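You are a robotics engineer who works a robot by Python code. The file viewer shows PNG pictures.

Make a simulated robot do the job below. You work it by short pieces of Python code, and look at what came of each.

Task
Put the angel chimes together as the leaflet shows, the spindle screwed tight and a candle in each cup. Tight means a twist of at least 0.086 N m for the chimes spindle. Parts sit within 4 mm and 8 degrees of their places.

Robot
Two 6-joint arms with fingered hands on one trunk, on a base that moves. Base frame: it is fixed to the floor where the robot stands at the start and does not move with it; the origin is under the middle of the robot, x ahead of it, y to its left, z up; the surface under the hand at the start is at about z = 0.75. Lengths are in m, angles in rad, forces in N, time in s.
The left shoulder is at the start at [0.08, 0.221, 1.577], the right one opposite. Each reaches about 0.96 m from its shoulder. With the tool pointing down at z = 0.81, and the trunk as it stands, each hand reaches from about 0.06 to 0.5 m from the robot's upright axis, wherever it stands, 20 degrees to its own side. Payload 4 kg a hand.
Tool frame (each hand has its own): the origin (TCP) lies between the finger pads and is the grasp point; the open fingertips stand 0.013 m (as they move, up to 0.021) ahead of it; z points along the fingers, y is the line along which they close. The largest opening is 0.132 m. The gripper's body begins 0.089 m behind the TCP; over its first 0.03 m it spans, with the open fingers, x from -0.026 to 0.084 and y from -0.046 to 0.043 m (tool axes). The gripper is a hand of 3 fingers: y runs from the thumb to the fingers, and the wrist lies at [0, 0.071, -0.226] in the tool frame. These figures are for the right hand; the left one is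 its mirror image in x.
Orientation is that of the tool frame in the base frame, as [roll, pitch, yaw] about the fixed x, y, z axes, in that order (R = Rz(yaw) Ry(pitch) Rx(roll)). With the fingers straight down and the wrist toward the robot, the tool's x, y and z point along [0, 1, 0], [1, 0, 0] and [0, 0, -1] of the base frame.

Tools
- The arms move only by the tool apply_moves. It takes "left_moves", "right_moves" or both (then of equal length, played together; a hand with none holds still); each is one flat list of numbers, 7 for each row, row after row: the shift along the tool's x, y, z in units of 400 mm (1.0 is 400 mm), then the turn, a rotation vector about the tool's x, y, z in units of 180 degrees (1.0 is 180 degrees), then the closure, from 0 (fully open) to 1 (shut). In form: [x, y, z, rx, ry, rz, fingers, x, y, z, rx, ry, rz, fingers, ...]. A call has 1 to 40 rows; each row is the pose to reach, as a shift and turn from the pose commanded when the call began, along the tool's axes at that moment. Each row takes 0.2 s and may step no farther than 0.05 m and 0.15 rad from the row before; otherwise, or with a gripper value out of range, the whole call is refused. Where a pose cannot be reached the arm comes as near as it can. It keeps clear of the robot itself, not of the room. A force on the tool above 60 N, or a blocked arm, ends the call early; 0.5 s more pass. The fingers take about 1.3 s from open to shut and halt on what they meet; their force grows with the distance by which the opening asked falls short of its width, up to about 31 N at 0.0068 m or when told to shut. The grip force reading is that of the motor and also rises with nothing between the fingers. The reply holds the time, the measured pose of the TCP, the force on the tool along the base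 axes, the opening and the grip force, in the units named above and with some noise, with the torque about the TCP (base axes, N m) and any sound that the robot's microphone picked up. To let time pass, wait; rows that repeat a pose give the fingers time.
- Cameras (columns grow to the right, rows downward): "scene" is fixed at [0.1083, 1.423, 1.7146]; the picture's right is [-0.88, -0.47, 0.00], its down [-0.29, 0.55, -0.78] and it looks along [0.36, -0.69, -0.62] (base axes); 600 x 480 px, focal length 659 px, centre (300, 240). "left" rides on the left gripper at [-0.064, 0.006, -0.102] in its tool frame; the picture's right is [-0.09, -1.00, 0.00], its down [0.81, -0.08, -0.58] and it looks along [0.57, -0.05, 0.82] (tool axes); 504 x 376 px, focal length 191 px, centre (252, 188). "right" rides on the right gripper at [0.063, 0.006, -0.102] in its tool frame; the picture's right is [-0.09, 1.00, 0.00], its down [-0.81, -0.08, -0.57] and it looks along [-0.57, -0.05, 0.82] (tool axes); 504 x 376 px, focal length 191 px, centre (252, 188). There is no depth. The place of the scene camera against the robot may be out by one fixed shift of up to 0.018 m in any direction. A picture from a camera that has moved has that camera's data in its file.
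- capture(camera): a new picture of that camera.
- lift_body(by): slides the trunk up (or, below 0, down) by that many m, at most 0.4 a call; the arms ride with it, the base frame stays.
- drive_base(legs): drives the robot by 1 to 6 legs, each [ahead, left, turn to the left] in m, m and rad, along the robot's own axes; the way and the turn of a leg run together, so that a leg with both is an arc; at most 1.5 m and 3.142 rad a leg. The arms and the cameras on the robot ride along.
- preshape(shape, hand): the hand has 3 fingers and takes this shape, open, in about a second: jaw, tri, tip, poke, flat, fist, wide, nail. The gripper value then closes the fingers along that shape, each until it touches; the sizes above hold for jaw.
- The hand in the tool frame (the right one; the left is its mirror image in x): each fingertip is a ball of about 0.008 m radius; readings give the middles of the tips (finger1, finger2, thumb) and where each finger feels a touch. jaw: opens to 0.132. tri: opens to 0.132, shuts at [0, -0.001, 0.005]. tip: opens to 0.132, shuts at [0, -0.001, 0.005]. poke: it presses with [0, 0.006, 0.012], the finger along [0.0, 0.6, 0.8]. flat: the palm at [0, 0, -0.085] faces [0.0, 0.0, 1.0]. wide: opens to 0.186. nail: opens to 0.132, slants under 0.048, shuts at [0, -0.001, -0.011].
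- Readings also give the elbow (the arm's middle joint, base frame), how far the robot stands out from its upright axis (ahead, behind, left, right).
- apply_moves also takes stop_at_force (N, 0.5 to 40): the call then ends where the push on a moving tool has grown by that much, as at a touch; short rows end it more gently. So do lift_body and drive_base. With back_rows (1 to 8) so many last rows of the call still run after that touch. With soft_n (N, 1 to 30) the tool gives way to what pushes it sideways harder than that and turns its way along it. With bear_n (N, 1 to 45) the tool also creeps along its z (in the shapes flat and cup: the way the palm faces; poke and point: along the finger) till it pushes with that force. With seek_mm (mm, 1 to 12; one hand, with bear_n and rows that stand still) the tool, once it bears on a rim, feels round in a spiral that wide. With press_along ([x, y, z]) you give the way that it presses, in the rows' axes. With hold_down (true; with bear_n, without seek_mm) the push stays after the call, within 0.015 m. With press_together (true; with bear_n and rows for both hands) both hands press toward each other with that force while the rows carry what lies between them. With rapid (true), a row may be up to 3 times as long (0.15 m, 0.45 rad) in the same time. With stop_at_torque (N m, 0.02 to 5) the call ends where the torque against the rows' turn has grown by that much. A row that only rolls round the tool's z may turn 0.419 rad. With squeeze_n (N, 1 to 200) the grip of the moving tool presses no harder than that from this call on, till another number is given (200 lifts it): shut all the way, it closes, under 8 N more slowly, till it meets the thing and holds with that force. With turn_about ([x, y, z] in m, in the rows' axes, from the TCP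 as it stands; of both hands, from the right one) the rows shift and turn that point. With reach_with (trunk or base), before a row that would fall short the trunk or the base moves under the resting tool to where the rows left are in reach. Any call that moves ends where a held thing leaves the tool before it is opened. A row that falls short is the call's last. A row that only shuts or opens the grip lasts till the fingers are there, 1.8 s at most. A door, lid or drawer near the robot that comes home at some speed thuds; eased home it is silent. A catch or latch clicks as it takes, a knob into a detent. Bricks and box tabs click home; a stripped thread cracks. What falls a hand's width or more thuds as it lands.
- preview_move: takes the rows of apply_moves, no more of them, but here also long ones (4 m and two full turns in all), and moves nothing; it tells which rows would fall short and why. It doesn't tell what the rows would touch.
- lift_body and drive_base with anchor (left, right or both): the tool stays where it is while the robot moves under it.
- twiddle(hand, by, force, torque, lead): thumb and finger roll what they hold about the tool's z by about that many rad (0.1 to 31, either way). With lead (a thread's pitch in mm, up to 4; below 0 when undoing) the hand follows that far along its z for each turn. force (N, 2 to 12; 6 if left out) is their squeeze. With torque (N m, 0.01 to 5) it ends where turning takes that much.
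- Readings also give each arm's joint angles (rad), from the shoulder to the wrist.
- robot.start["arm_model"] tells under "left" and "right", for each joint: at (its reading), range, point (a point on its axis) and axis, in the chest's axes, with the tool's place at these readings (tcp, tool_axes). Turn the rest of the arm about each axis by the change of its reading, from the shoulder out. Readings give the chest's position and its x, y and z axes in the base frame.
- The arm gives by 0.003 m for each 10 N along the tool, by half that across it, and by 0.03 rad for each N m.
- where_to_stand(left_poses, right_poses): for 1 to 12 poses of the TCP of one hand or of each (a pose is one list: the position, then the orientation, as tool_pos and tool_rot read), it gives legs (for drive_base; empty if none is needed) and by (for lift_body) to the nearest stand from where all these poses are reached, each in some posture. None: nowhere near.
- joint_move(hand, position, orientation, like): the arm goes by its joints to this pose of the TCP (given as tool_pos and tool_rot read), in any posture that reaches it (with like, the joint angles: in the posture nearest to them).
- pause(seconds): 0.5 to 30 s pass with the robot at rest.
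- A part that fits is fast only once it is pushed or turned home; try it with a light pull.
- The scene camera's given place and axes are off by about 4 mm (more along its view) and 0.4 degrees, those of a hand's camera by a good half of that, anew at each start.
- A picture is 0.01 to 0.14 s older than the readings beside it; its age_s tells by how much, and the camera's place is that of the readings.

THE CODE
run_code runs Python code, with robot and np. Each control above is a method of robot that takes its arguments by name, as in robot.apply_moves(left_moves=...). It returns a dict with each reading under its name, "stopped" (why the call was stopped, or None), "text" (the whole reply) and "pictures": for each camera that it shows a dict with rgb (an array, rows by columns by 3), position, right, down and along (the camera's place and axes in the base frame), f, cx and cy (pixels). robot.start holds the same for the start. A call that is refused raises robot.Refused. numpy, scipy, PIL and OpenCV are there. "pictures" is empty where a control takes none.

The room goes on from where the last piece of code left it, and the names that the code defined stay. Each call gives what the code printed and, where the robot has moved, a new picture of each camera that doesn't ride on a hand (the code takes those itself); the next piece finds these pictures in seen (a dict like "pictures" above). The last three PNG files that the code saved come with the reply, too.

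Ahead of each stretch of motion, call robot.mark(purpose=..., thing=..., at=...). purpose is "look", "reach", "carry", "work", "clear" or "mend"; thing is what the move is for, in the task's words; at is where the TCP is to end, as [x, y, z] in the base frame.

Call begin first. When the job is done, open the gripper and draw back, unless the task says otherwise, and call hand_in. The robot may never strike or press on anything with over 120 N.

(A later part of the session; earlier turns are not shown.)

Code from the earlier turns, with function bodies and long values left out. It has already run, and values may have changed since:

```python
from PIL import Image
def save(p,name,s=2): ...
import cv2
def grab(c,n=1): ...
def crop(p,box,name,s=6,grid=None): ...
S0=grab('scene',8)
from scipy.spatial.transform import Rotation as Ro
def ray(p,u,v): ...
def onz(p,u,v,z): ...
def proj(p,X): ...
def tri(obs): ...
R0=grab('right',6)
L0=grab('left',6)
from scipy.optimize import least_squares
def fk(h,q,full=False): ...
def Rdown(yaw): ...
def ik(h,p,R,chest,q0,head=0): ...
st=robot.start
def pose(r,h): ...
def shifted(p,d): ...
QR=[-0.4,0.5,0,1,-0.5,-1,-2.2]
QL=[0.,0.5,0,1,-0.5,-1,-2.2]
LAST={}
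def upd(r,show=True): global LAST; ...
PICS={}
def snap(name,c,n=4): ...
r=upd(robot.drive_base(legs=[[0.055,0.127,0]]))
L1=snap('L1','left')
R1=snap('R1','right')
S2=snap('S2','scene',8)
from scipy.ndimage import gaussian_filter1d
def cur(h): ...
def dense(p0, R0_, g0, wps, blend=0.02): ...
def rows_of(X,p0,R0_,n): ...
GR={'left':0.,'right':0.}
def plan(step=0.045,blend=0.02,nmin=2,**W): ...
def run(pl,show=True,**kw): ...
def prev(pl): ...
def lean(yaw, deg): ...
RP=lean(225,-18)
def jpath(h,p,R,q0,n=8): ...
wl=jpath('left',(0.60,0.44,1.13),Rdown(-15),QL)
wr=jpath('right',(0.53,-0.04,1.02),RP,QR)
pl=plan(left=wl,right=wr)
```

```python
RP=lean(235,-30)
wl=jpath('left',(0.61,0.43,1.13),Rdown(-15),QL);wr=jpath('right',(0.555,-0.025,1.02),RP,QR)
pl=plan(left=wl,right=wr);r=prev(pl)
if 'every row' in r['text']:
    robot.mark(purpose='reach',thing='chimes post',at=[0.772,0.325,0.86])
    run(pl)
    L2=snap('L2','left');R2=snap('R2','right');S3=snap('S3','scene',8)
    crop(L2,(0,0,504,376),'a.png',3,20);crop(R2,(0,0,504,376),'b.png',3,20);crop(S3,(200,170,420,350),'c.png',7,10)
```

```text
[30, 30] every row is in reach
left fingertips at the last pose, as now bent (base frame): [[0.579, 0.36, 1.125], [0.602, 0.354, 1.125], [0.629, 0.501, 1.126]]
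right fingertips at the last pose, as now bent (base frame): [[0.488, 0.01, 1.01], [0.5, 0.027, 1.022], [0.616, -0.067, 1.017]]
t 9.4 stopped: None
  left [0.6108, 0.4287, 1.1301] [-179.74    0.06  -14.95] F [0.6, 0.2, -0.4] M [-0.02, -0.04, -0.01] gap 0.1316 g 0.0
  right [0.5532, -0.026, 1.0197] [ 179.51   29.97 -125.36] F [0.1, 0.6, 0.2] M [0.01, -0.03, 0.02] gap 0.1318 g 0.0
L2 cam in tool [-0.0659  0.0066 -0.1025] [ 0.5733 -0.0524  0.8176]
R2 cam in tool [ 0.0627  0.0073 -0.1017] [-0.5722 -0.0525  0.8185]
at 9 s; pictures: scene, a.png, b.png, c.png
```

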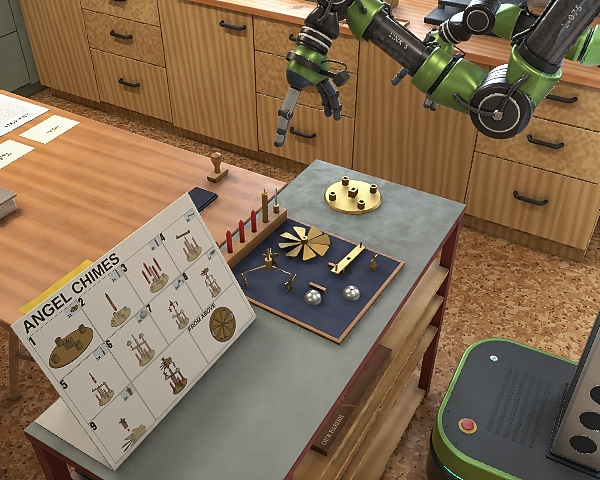

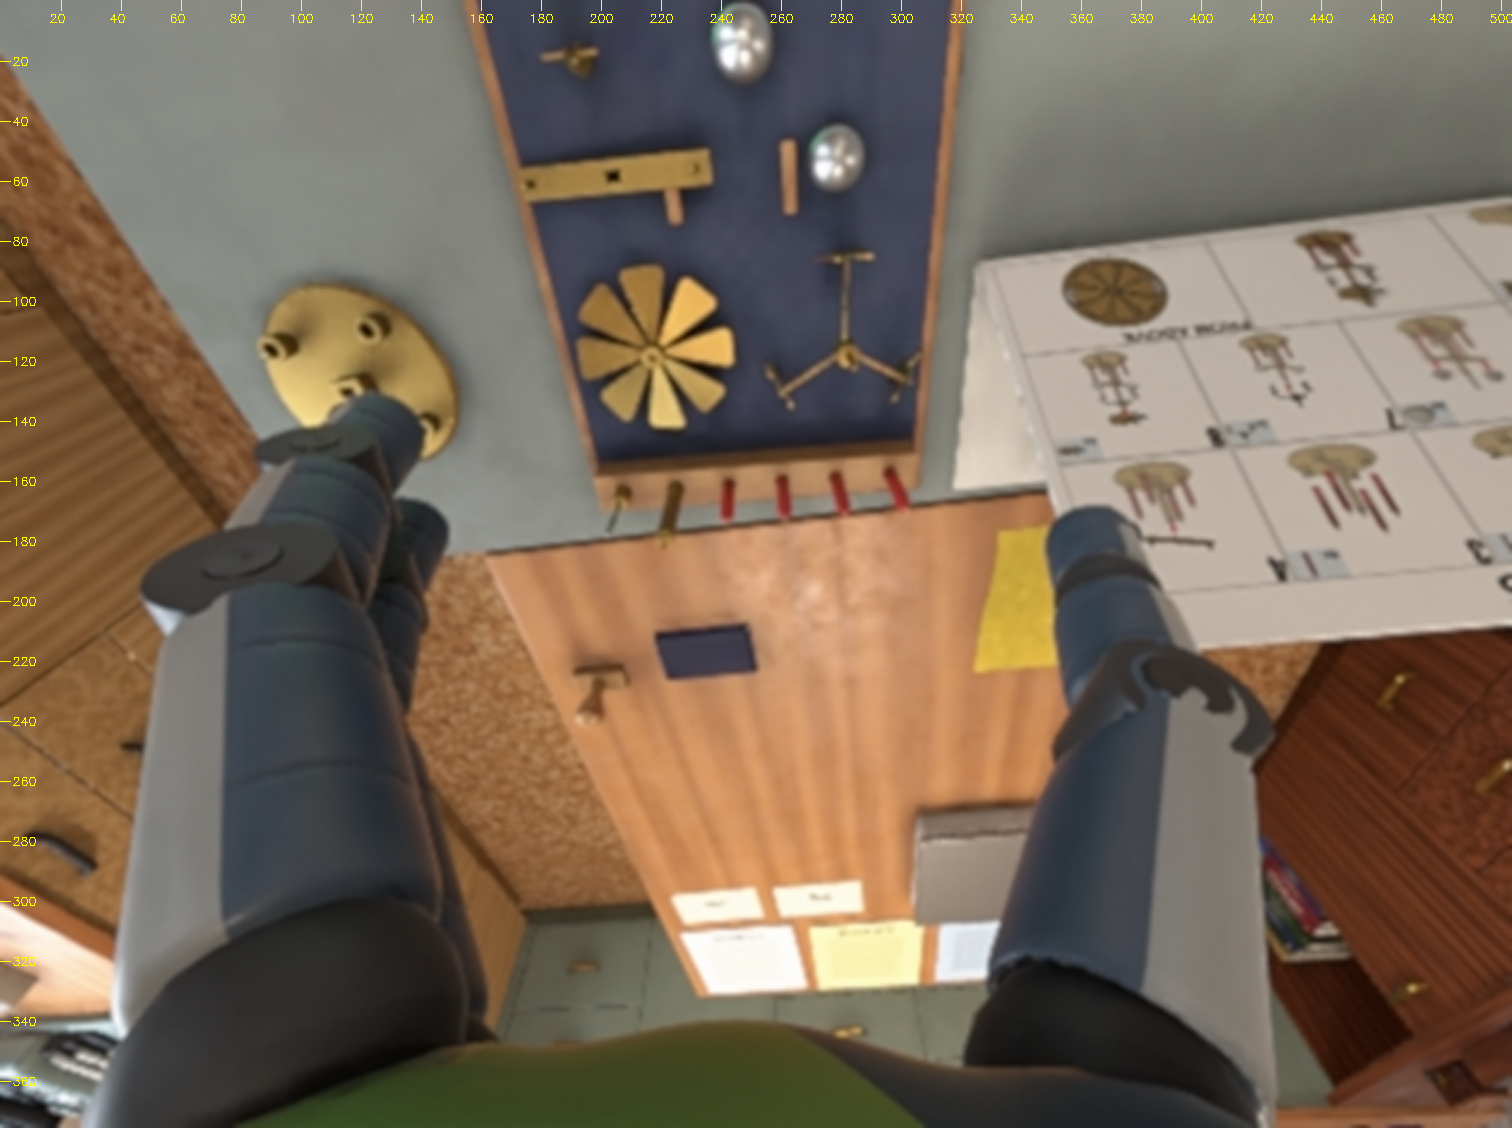

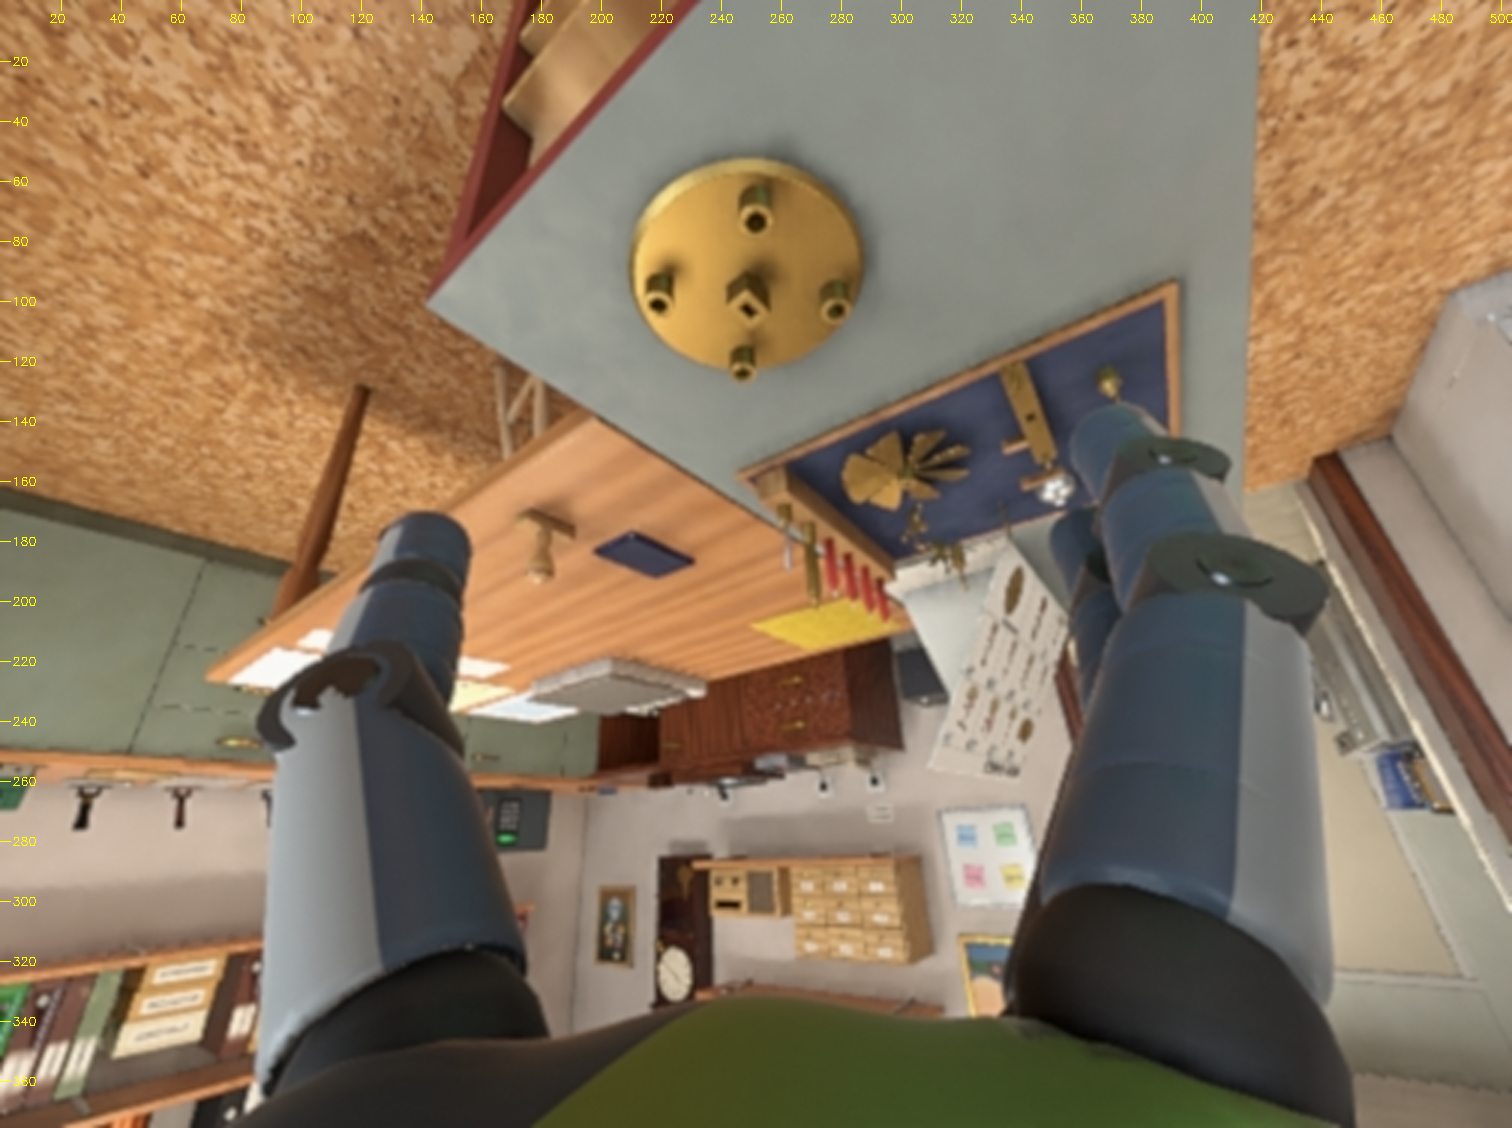

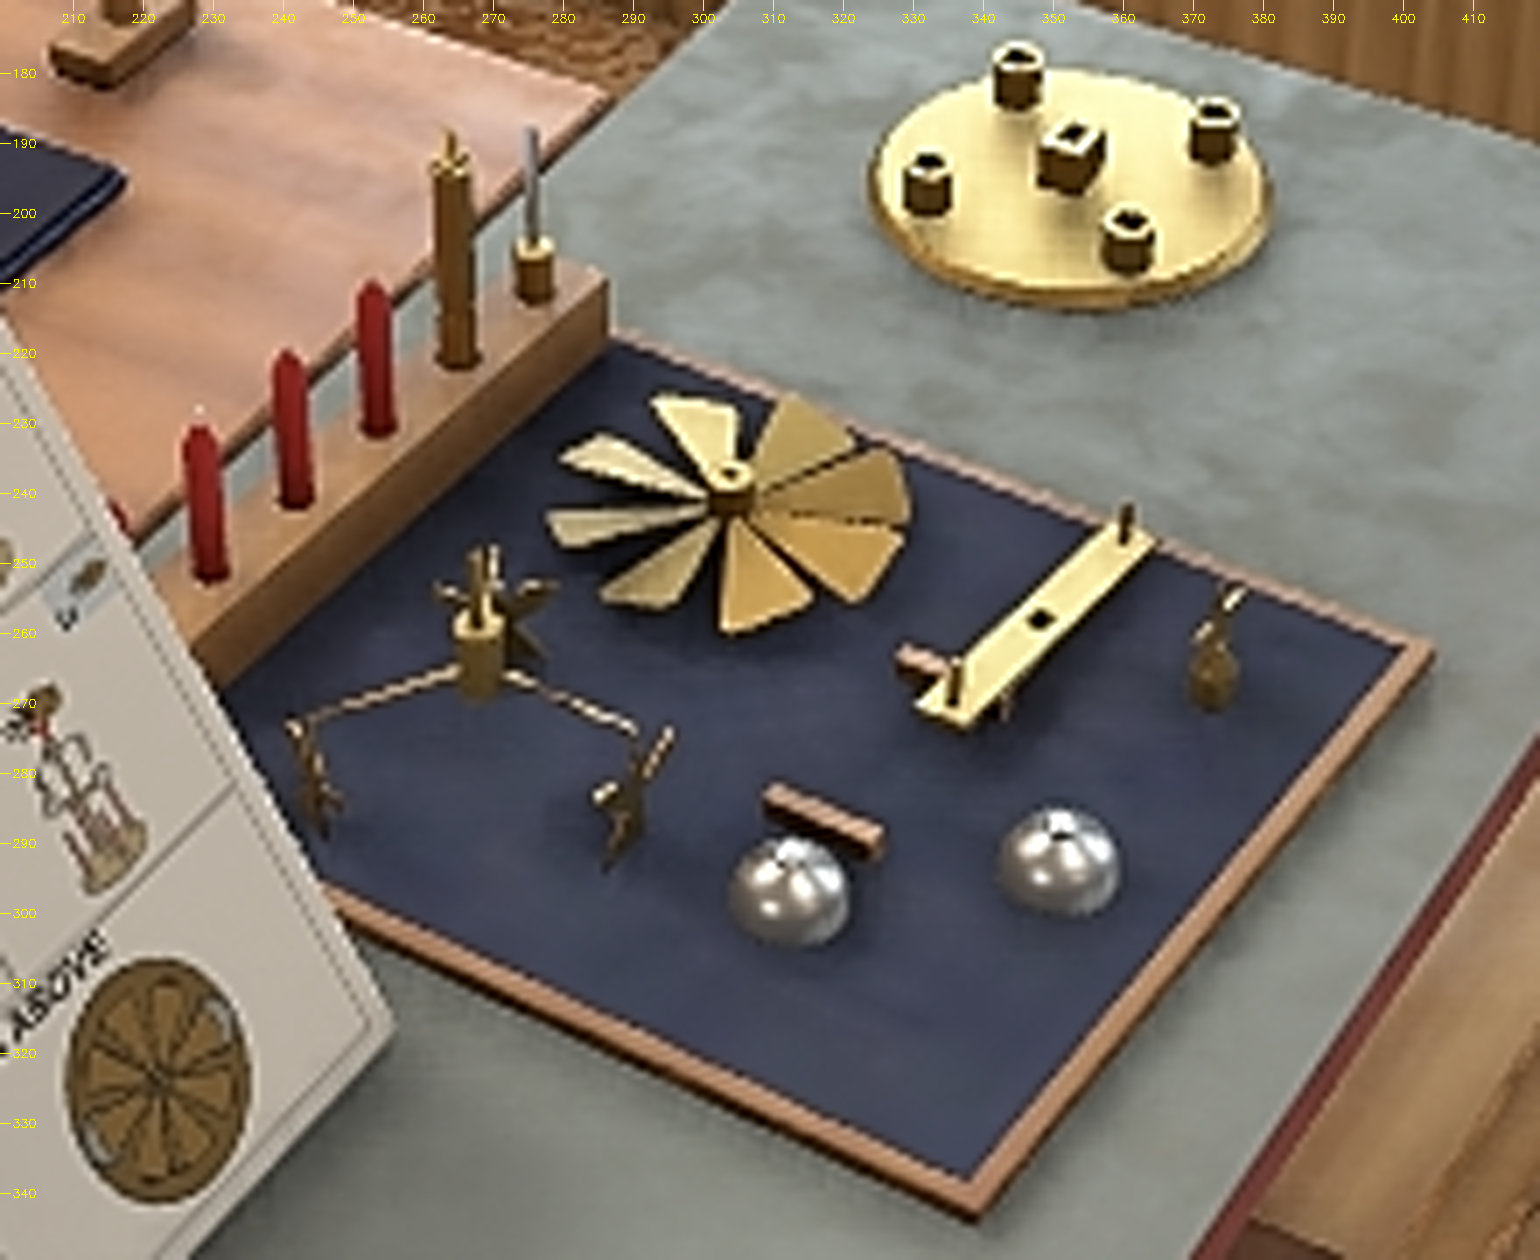

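```python
r=upd(robot.lift_body(by=-0.2))
print(r['chest position'])
L3=snap('L3','left');R3=snap('R3','right')
crop(L3,(0,0,504,376),'a.png',3,20);crop(R3,(0,0,504,376),'b.png',3,20);crop(L3,(140,50,400,270),'c.png',6,10)
```

```text
t 12.4 stopped: None
  left [0.6089, 0.4295, 0.9317] [-179.74    0.06  -14.95] F [0.2, -0.2, -0.1] M [-0.01, 0.01, -0.04] gap 0.1316 g 0.0
  right [0.5531, -0.0247, 0.82] [ 179.51   29.97 -125.36] F [0.5, 0.4, 0.6] M [0.0, -0.01, -0.02] gap 0.1318 g 0.1
[0.0578, 0.1268, 1.3775]
L3 cam in tool [-0.0634  0.0073 -0.1025] [ 0.5739 -0.0539  0.8172]
R3 cam in tool [ 0.0632  0.0055 -0.1031] [-0.5723 -0.0537  0.8183]
at 12 s; pictures: scene, a.png, b.png, c.png
```

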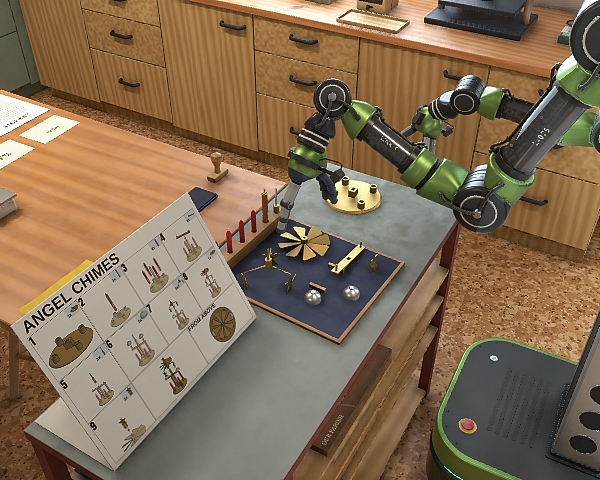

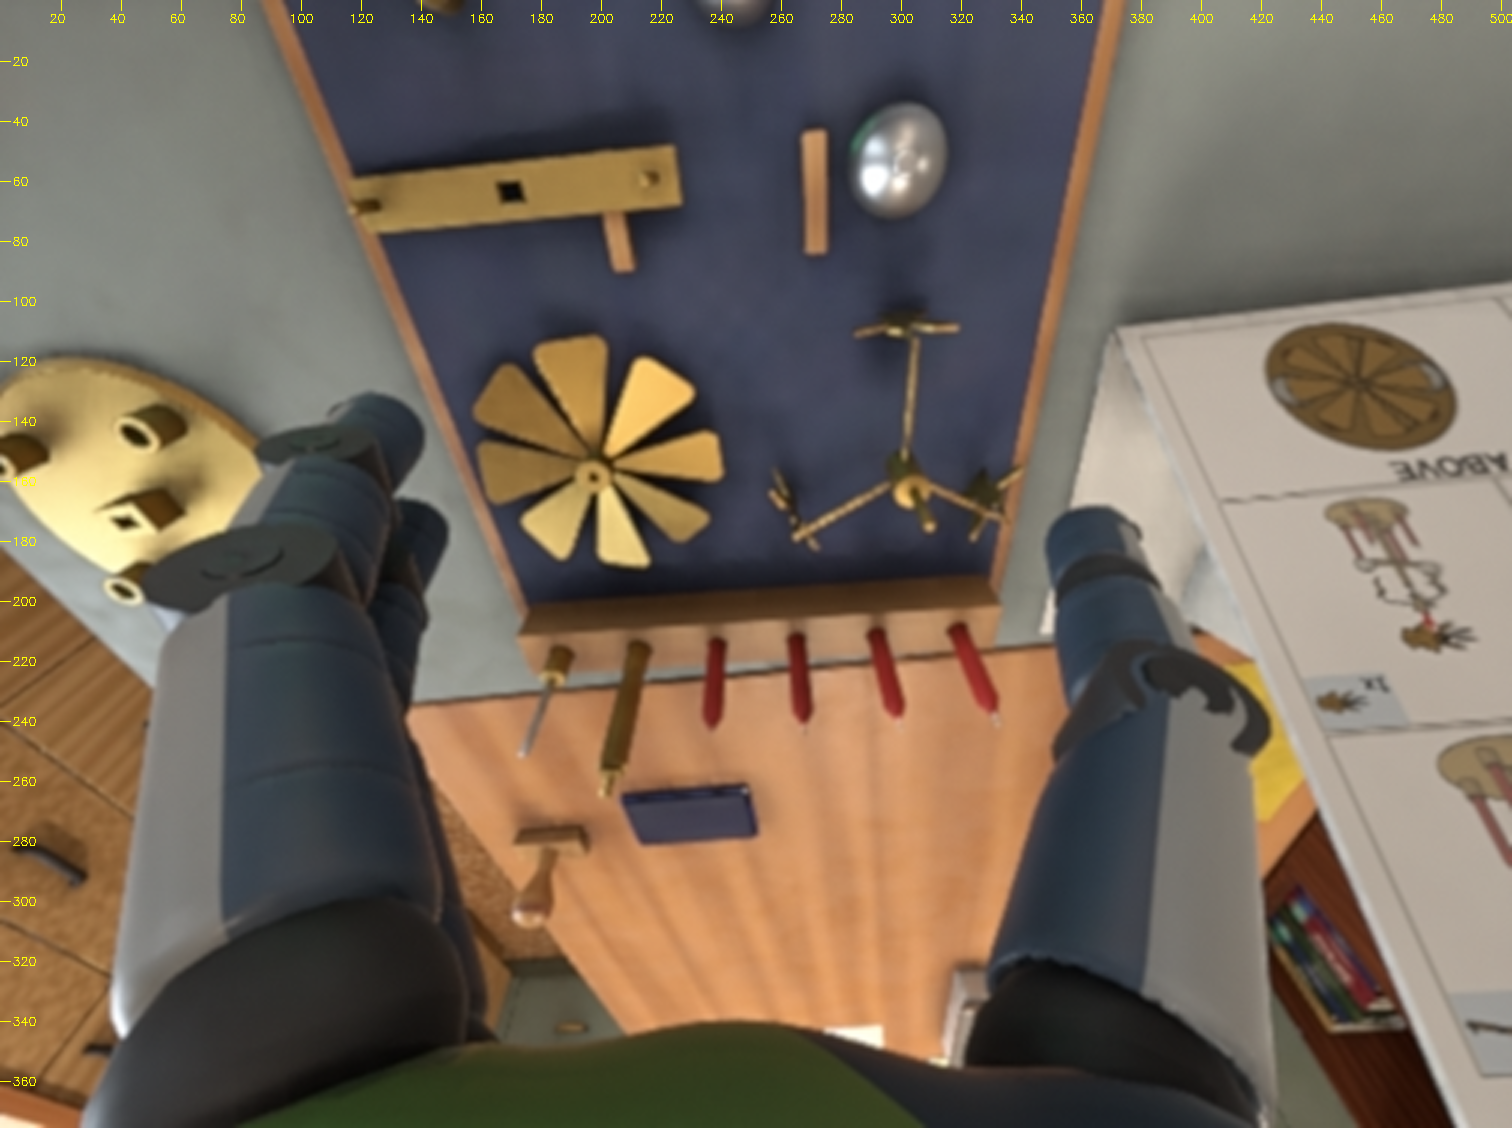

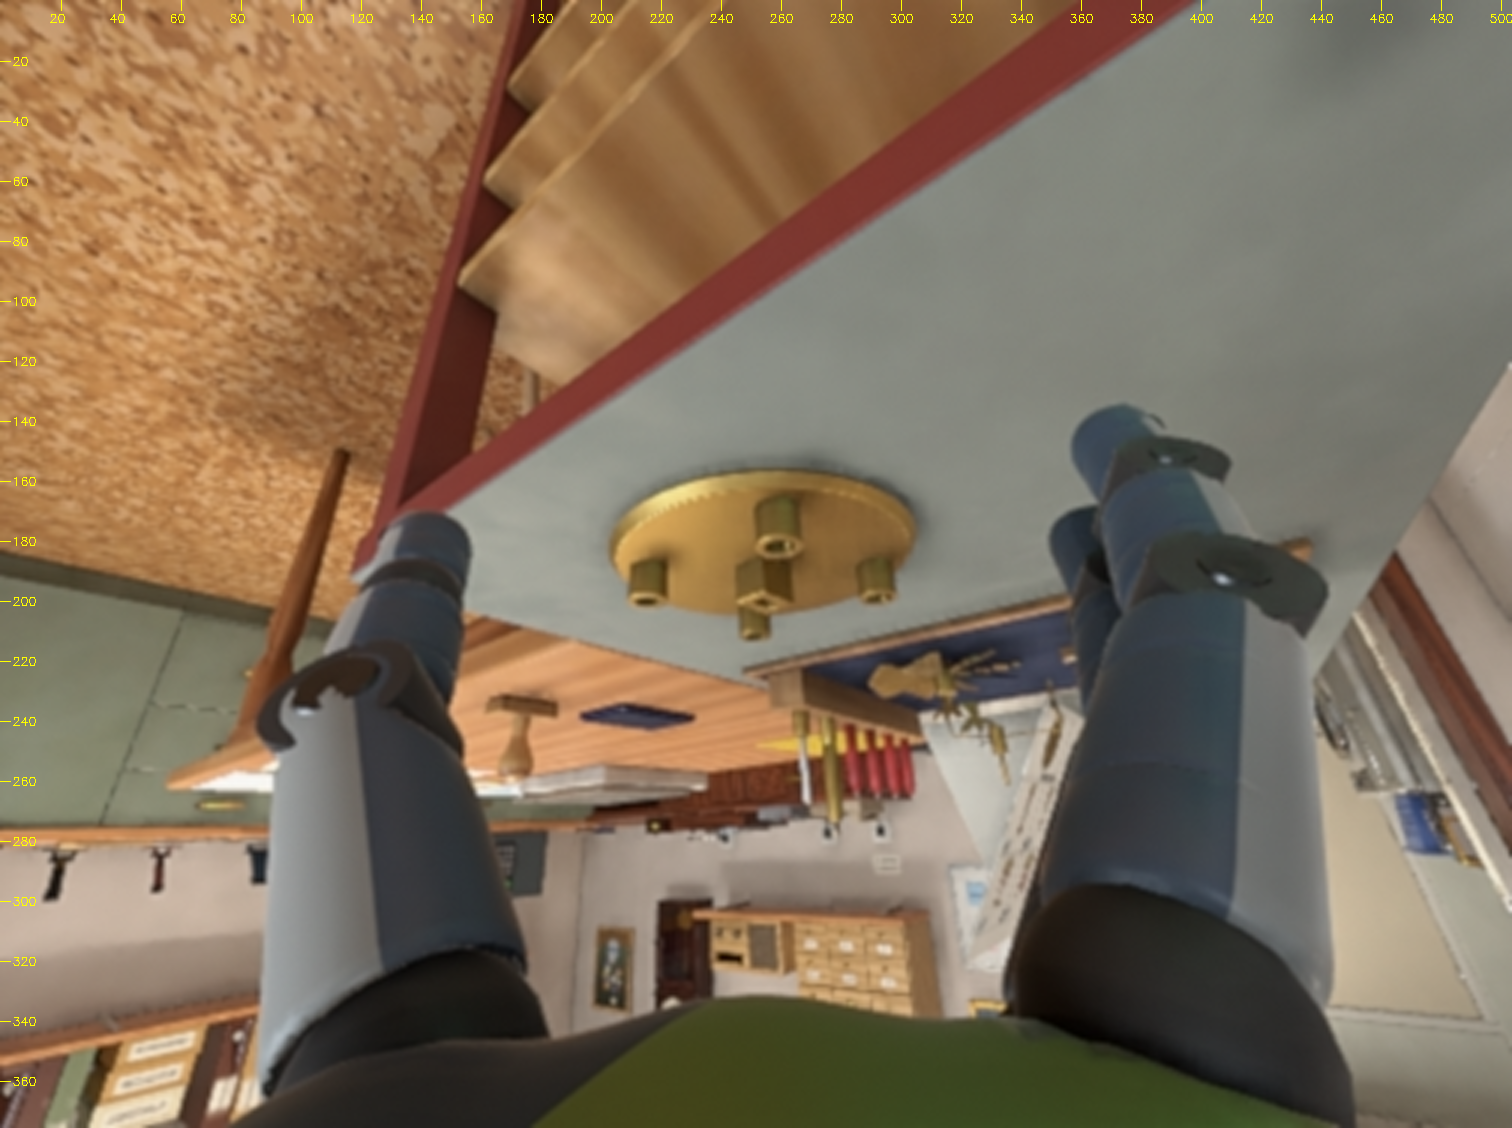

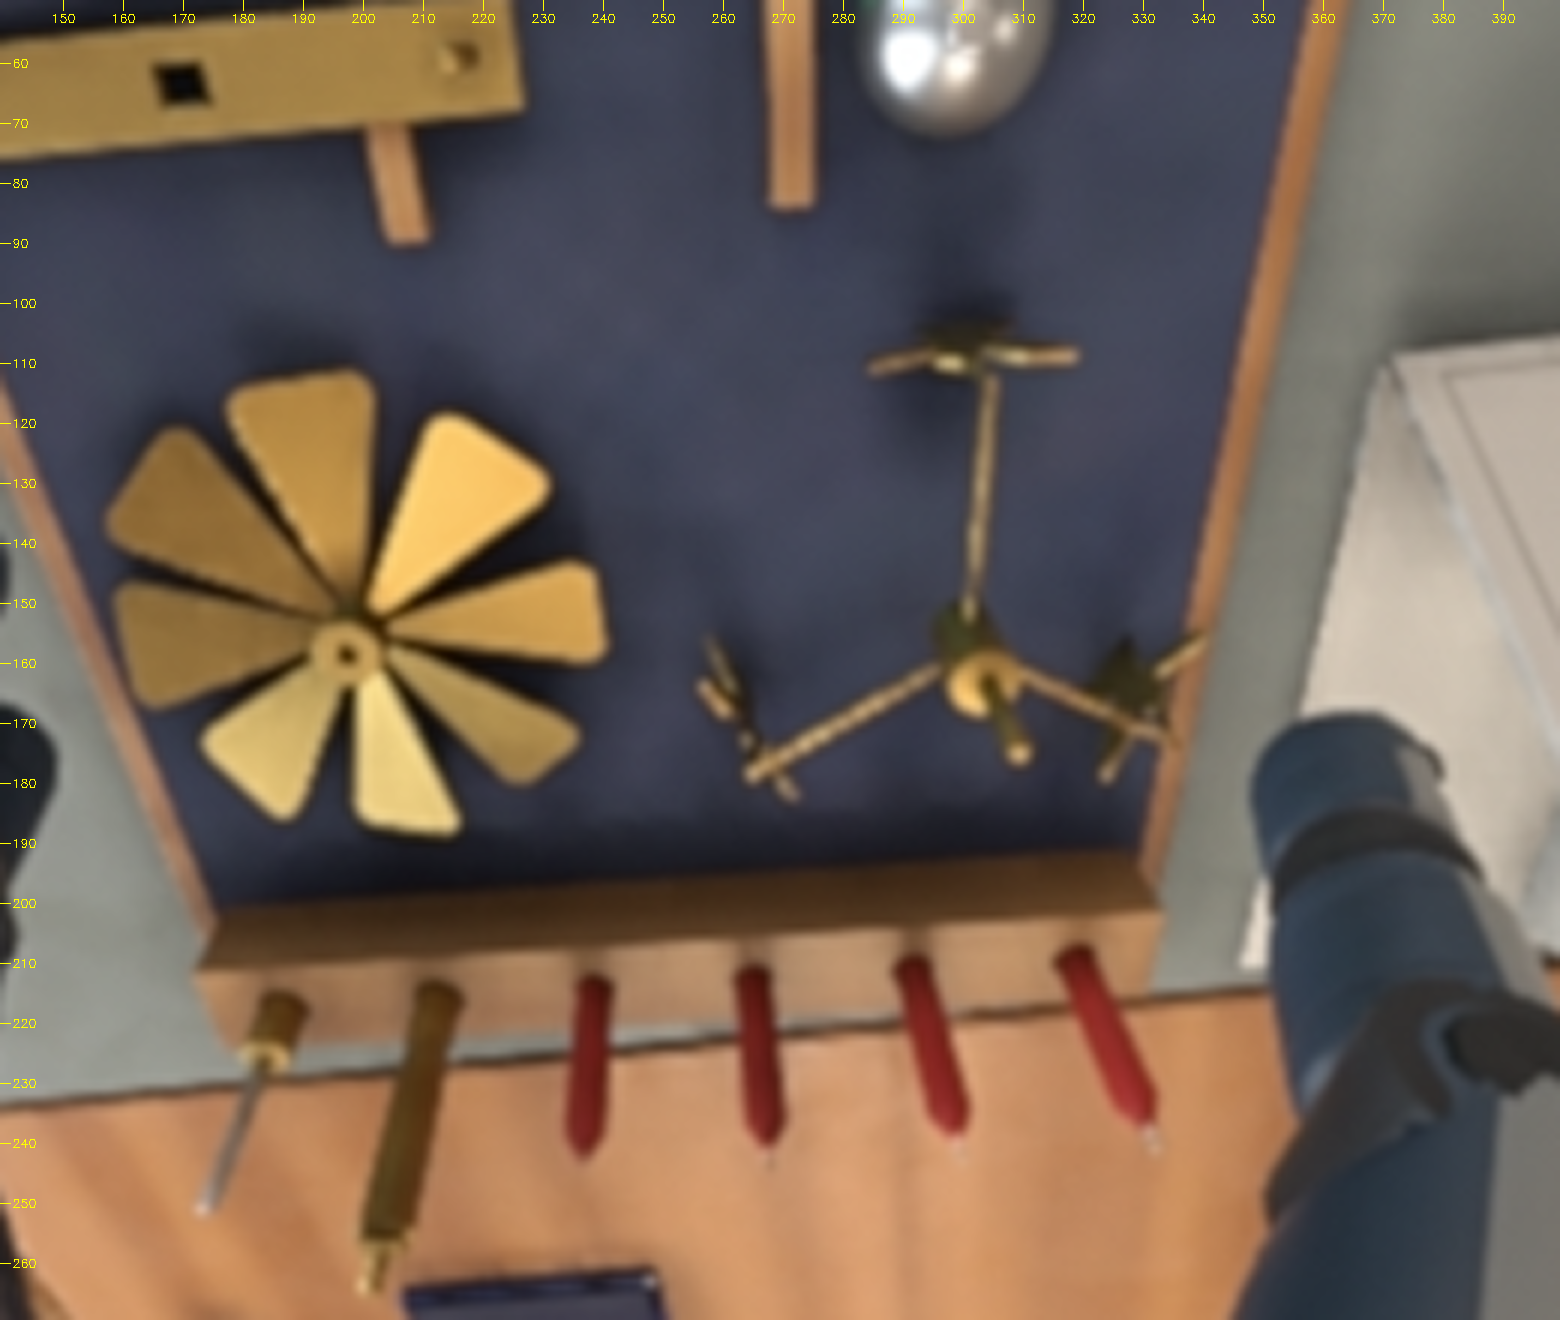

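```python
def sheet(items,name,half=12,s=14,cols=5):
    tiles=[]
    for it in items:
        pn,u,v=it[:3];p=PICS[pn];a=np.clip(p['rgb'],0,255).astype(np.uint8)
        Mx=np.array([[s,0,half*s-u*s],[0,s,half*s-v*s]],float)
        t=cv2.warpAffine(a,Mx,(2*half*s,2*half*s),flags=cv2.INTER_CUBIC)
        c=half*s
        for d in [(1,0),(-1,0),(0,1),(0,-1)]: cv2.line(t,(c+d[0]*4,c+d[1]*4),(c+d[0]*14,c+d[1]*14),(0,255,255),1)
        cv2.putText(t,'%s %s %.1f %.1f'%(it[3] if len(it)>3 else '',pn,u,v),(3,14),0,0.5,(0,255,0),1);tiles.append(t)
    while len(tiles)%cols: tiles.append(np.zeros_like(tiles[0]))
    Image.fromarray(np.vstack([np.hstack(tiles[i:i+cols]) for i in range(0,len(tiles),cols)])).save(name)
def dark(pn,u,v,r=4.5,sign=1):
    g=PICS[pn]['rgb'][...,:2].mean(2)*sign;yy,xx=np.mgrid[:g.shape[0],:g.shape[1]]
    for _ in range(4):
        m=(xx-u)**2+(yy-v)**2<=r*r;lo,hi=g[m].min(),np.percentile(g[m],85)
        w=np.clip((lo+0.6*(hi-lo)-g[m])/(0.3*(hi-lo)),0,1);u=(w*xx[m]).sum()/w.sum();v=(w*yy[m]).sum()/w.sum()
    return round(u,2),round(v,2)
OBS={}
def ob(n,pn,u,v,r=None):
    if r: u,v=dark(pn,u,v,r)
    OBS[(n,pn)]=(u,v)
# cups: NR near right, FR far right, NL, FL
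for a in [('NR','R0',268.5,57,6),('FR','R0',328,49.5,6),('slot','R0',299.7,13.5,8),
 ('NR','R1',240,147.5,4),('FR','R1',285.5,143.3,4),('NL','R1',233.2,98.7,5),('FL','R1',285.6,93,5),('slot','R1',261,123,5),
 ('NR','R2',251.5,72.5,4),('FR','R2',219,100,3.5),('NL','R2',278,102.5,3.5),('FL','R2',247,123,2.8),('slot','R2',249,102,3.5),
 ('NR','R3',259.5,180.7),('FR','R3',215.3,199),('NL','R3',292,198.7),('slot','R3',254,200),
 ('NR','S2',372.7,185.4,2.5),('FR','S2',344.8,177.6,2.5),('NL','S2',360.8,200.9,2.5),('FL','S2',332,192.4,2.5),('slot','S2',352.6,188.4,2.3),
 ('NL','L3',45,144.5,4),('FL','L3',40.5,196.3,3.5),('slot','L3',41.5,173.5,3.5),('NL','L2',122.5,109.5,2.7),('NR','L2',89.5,115.5,2.7),('slot','L2',115.5,130.3,2.7),
 ('bar','L3',169.7,63.5,6.5),('bar','L2',203.5,58,4),('bar','R2',343.5,138.5,2.7),('bar','S3',348,258,2.5),
 ('fan','L3',197.3,158.6,3.5),('fan','L2',217,118.7,2.5),('fan','S3',303.6,237.1,1.8),
 ('ptip','L3',201.2,264),('ptip','L2',220.8,181.5),('ptip','S3',263.8,188.8),('ptip','R2',271.3,201),('ptip','R3',277.5,276),
 ('stip','L3',173.5,251),('stip','L2',202.5,176),('stip','S3',275.3,188.3),('stip','R2',262,188.5),('stip','R3',268.3,267),
 ('ctip','L3',309.2,175.2),('ctip','S3',267.8,248.5)]: ob(*a)
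it=[(pn,u,v,n) for (n,pn),(u,v) in OBS.items()]
sheet(it[:24],'a.png',half=10,s=13,cols=6);sheet(it[24:],'b.png',half=10,s=13,cols=6)
```

```text
at 12 s; pictures: a.png, b.png
```

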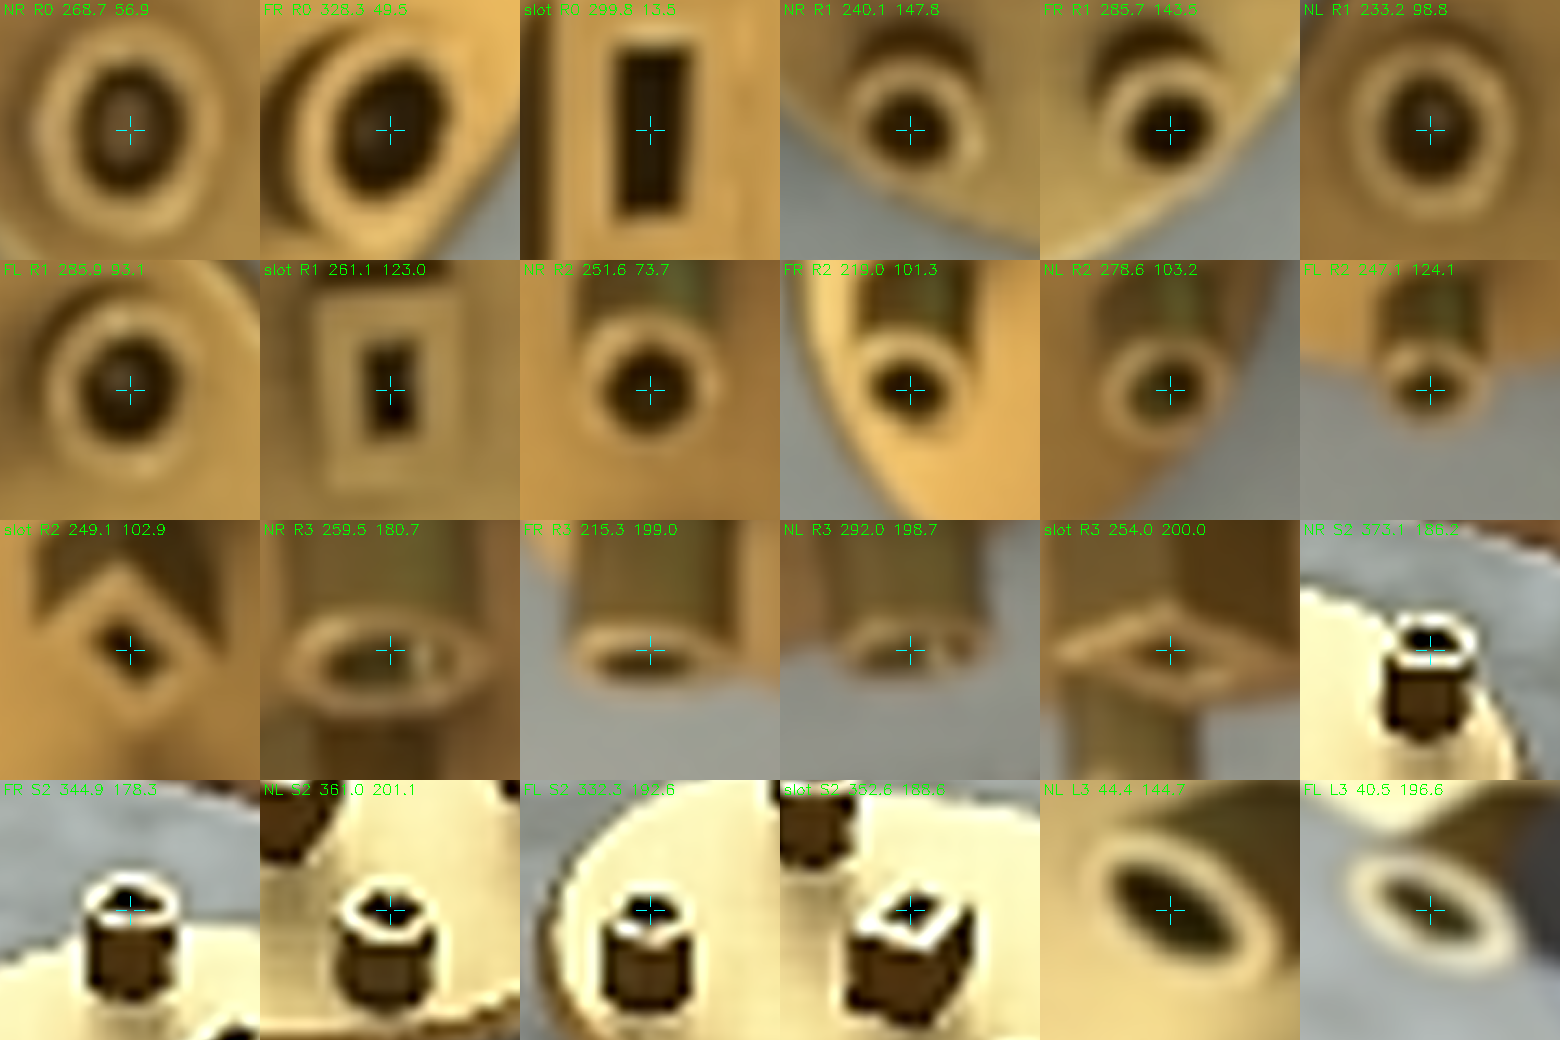

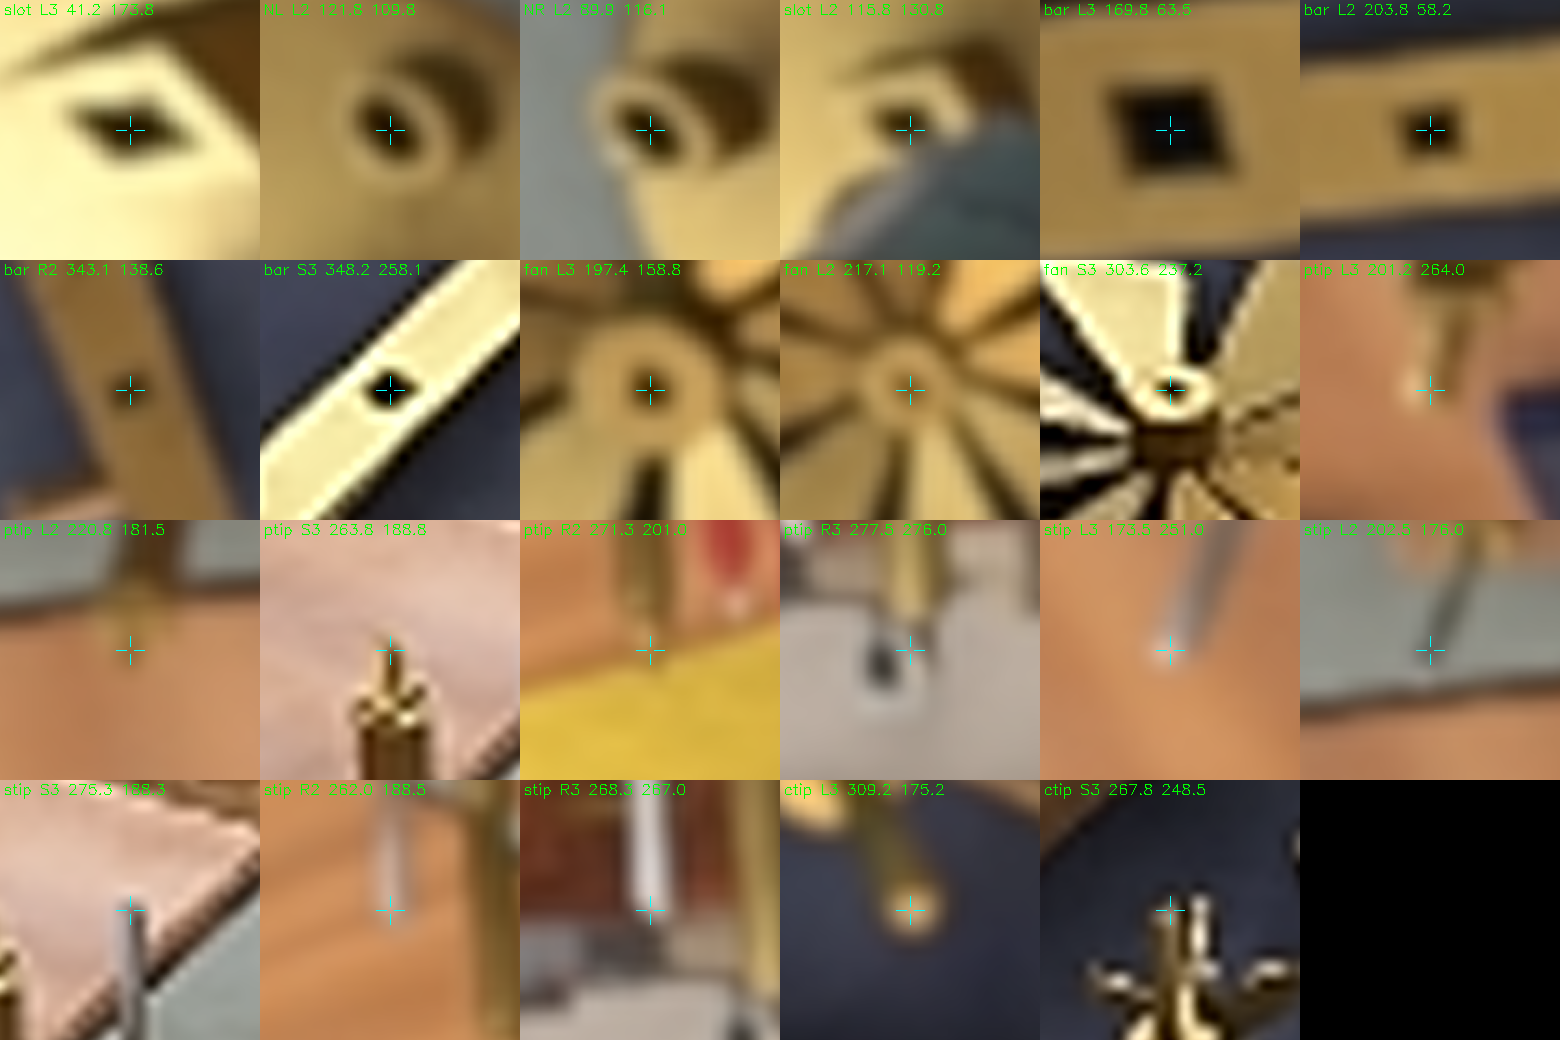

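```python
for a in [('NR','S2',372.9,185.5),('FR','S2',344.9,177.7),('FL','S2',332.1,192.5),('NR','R3',259.5,181.6),('FR','R3',215.3,199.8),('NL','R3',292.1,198.9),('slot','R3',254.1,200.1),('ptip','R3',277.7,274),('stip','R3',268.3,268),('stip','R2',262.2,189.5),('stip','S3',275.3,187.9),('stip','L2',202.3,176.8),('ptip','L2',221,181),('ptip','L3',201.2,264.3),('ptip','R2',271.4,201.5)]: ob(*a)
del OBS[('slot','L2')]
ob('tc1','R0',136.3,119.5);ob('tc1','S3',465.5,204.2)
ob('leaf','L0',124.5,86.3);ob('leaf','L3',372.3,108.5);ob('leaf','S3',256,317)
CAL={'left':np.zeros(6),'right':np.zeros(6),'scene':np.zeros(6)}
def corr(p,d=None,e=None):
    if isinstance(p,str): p=PICS[p]
    if d is None: d=CAL[p['cam']]
    if e is not None: d=d+e
    B=np.c_[p['right'],p['down'],p['along']];B2=B@Ro.from_rotvec(d[3:]).as_matrix()
    q=dict(p);q['position']=np.array(p['position'])+B@d[:3];q['right'],q['down'],q['along']=B2.T;q['cx']=p['cx']-.5;q['cy']=p['cy']-.5
    return q
def T(*o):
    return tri([(corr(pn),u,v) for pn,u,v in o])
def BA(sp=0.0003,sr=0.0005,verbose=True):
    names=sorted({n for n,_ in OBS});names=[n for n in names if sum(k[0]==n for k in OBS)>1]
    pns=sorted({p for n,p in OBS if PICS[p]['cam']!='scene'});cams=['left','right','scene']
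    X0=np.array([T(*[(pn,*uv) for (m,pn),uv in OBS.items() if m==n])[0] for n in names])
    keys=[k for k in OBS if k[0] in names]
    pri=np.r_[[.0025]*3,[.004]*3,[.0025]*3,[.004]*3,[.012]*3,[.007]*3]
    def f(x,raw=False):
        C=dict(zip(cams,x[:18].reshape(3,6)));E=dict(zip(pns,x[18:18+6*len(pns)].reshape(-1,6)));X=dict(zip(names,x[18+6*len(pns):].reshape(-1,3)))
        cc={pn:corr(pn,C[PICS[pn]['cam']],E.get(pn)) for pn in {k[1] for k in keys}}
        res=np.array([proj(cc[pn],X[n])-OBS[(n,pn)] for n,pn in keys])
        if raw: return C,E,X,res
        return np.r_[res.ravel()/0.3,x[:18]/pri,(x[18:18+6*len(pns)].reshape(-1,6)/np.r_[[sp]*3,[sr]*3]).ravel()]
    s=least_squares(f,np.r_[np.concatenate([CAL[c] for c in cams]),np.zeros(6*len(pns)),X0.ravel()],loss='soft_l1',f_scale=2,x_scale=1e-3)
    C,E,X,res=f(s.x,True);CAL.update(C)
    sd=np.sqrt(np.diag(np.linalg.inv(s.jac.T@s.jac)))
    if verbose:
        for i,c in enumerate(cams): print(c,C[c]*1000,'+-',(sd[6*i:6*i+6]*1000).round(1))
        print('rms',res.std(),[(k,r.round(1).tolist()) for k,r in zip(keys,res) if abs(r).max()>.6])
        for i,n in enumerate(names): print(n,X[n],(sd[18+6*len(pns)+3*i:][:3]*1000).round(1))
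    return X
PT=BA()
```

```text
left [ 0.5837  0.1907  3.3522 -4.4214 -0.7549 -0.0787] +- [1.  1.4 1.7 2.7 2.3 1.5]
right [ 1.4048  1.2679 -0.8833  4.6034 -4.5488 -6.0527] +- [0.9 1.5 1.4 2.8 2.6 2.2]
scene [ 2.8116 -9.7102 -3.2923  8.0292  3.2632 -2.4655] +- [4.7 5.6 4.9 3.5 3.  2.8]
rms 3.5340061238087053 [(('FL', 'R1'), [0.2, 1.8]), (('FL', 'R2'), [0.3, 3.6]), (('FL', 'S2'), [0.7, -3.7]), (('FL', 'L3'), [35.1, -2.4]), (('ptip', 'L3'), [0.2, -0.7]), (('ptip', 'L2'), [-0.6, 0.9]), (('ptip', 'R3'), [0.4, 2.5]), (('stip', 'L2'), [-0.2, 0.8]), (('stip', 'R3'), [0.3, -1.4])]
FL [0.6821 0.1346 0.7897] [0.7 1.2 4.4]
FR [0.6838 0.0563 0.7778] [0.5 0.6 1.8]
NL [0.6039 0.1347 0.7769] [0.4 0.6 1.8]
NR [0.6043 0.0555 0.7777] [0.4 0.6 1.8]
bar [0.5427 0.3452 0.7689] [0.4 0.6 1.9]
ctip [0.6705 0.4847 0.8477] [0.9 0.7 2.2]
fan [0.6583 0.3421 0.784 ] [0.9 0.9 2.4]
leaf [0.6385 0.5935 0.7543] [0.8 0.7 2.2]
ptip [0.7674 0.333  0.8793] [0.9 0.8 2. ]
slot [0.6441 0.0956 0.7786] [0.4 0.6 1.8]
stip [0.7622 0.2879 0.8576] [0.8 0.8 2. ]
tc1 [ 0.3732 -0.0137  0.7521] [1.  1.  2.1]
at 12 s; pictures: none, as the robot has not moved
```

```python
OBS[('FR','L3')]=OBS.pop(('FL','L3'));del OBS[('ptip','R3')];del OBS[('stip','R3')]
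PT=BA()
print('post base',T(('L3',212.3,216.3),('S3',265.0,220.5)))
print('post shoulder',T(('L3',203.7,256.3),('S3',264,193.3)))
print('spin base',T(('L3',186.8,217.7),('S3',276,211.3)))
print('spin nut top',T(('L3',183.6,225),('S3',275.8,205)))
for n,a,b,c,d in [('c3',(238.5,214),(253.7,230.5),(236.8,241.5),(252.8,210)),('c2',(265.3,212.5),(242,240.7),(267.5,240),(240.8,220)),('c1',(291.8,211),(229.7,251.2),(298.5,238),(228.2,230.7))]:
    print(n,T(('L3',*a),('S3',*b)),T(('L3',*c),('S3',*d)))
print('c0',onz(corr('L3'),318.5,209.3,.787))
print('rack',T(('L3',172.3,211.3),('S3',286.5,209.7)))
crop(L3,(165,200,255,280),'a.png',14,5);crop(S3,(245,180,290,230),'b.png',20,5);crop(R3,(255,220,315,285),'c.png',16,5)
```

```text
left [ 0.8647 -0.1916  2.8574 -6.1447 -1.3025 -0.389 ] +- [1.  1.4 1.7 2.6 2.2 1.5]
right [ 1.4354  0.975  -1.2137  3.934  -5.248  -5.0695] +- [0.9 1.5 1.4 2.8 2.5 2.2]
scene [  5.068  -14.1387  -4.4848   5.2278   1.7844  -2.4383] +- [4.6 5.4 4.9 3.4 2.9 2.8]
rms 0.21091319522048782 [(('ptip', 'L2'), [-0.5, 0.9]), (('stip', 'L2'), [-0.3, 0.8])]
FL [0.6834 0.1354 0.7781] [0.5 0.7 1.9]
FR [0.684  0.0563 0.7774] [0.4 0.6 1.8]
NL [0.6039 0.1347 0.777 ] [0.4 0.6 1.8]
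NR [0.6044 0.0555 0.7775] [0.4 0.6 1.8]
bar [0.5427 0.3452 0.7691] [0.4 0.6 1.9]
ctip [0.6702 0.4848 0.8484] [0.9 0.7 2.1]
fan [0.6583 0.3421 0.7842] [0.9 0.9 2.4]
leaf [0.6384 0.5934 0.7548] [0.8 0.7 2.2]
ptip [0.7665 0.3337 0.881 ] [0.9 0.8 2. ]
slot [0.6441 0.0955 0.7788] [0.4 0.6 1.8]
stip [0.7626 0.2876 0.8573] [0.8 0.8 2. ]
tc1 [ 0.3731 -0.0134  0.7521] [1.  1.  2.1]
post base (array([0.7672, 0.3331, 0.7893]), [[0.0, -0.1], [-0.1, -0.1]])
post shoulder (array([0.7663, 0.3347, 0.8695]), [[0.2, -0.4], [-0.1, -0.3]])
spin base (array([0.7622, 0.2885, 0.7898]), [[0.0, -0.1], [-0.1, -0.1]])
spin nut top (array([0.7627, 0.2875, 0.8072]), [[-0.0, 0.2], [0.0, 0.1]])
c3 (array([0.771 , 0.3789, 0.7884]), [[-0.0, 0.1], [0.0, 0.1]]) (array([0.7702, 0.3796, 0.848 ]), [[-0.0, 0.2], [0.0, 0.1]])
c2 (array([0.7745, 0.4253, 0.7892]), [[-0.0, 0.0], [-0.0, 0.0]]) (array([0.7744, 0.4249, 0.848 ]), [[-0.0, 0.1], [-0.0, 0.0]])
c1 (array([0.779 , 0.4705, 0.7889]), [[-0.0, 0.0], [-0.0, 0.0]]) (array([0.7789, 0.4702, 0.8469]), [[-0.0, -0.0], [-0.0, -0.0]])
c0 [0.7846 0.5162 0.787 ]
rack (array([0.7438, 0.2693, 0.789 ]), [[0.0, -0.4], [-0.2, -0.2]])
at 12 s; pictures: a.png, b.png, c.png
```

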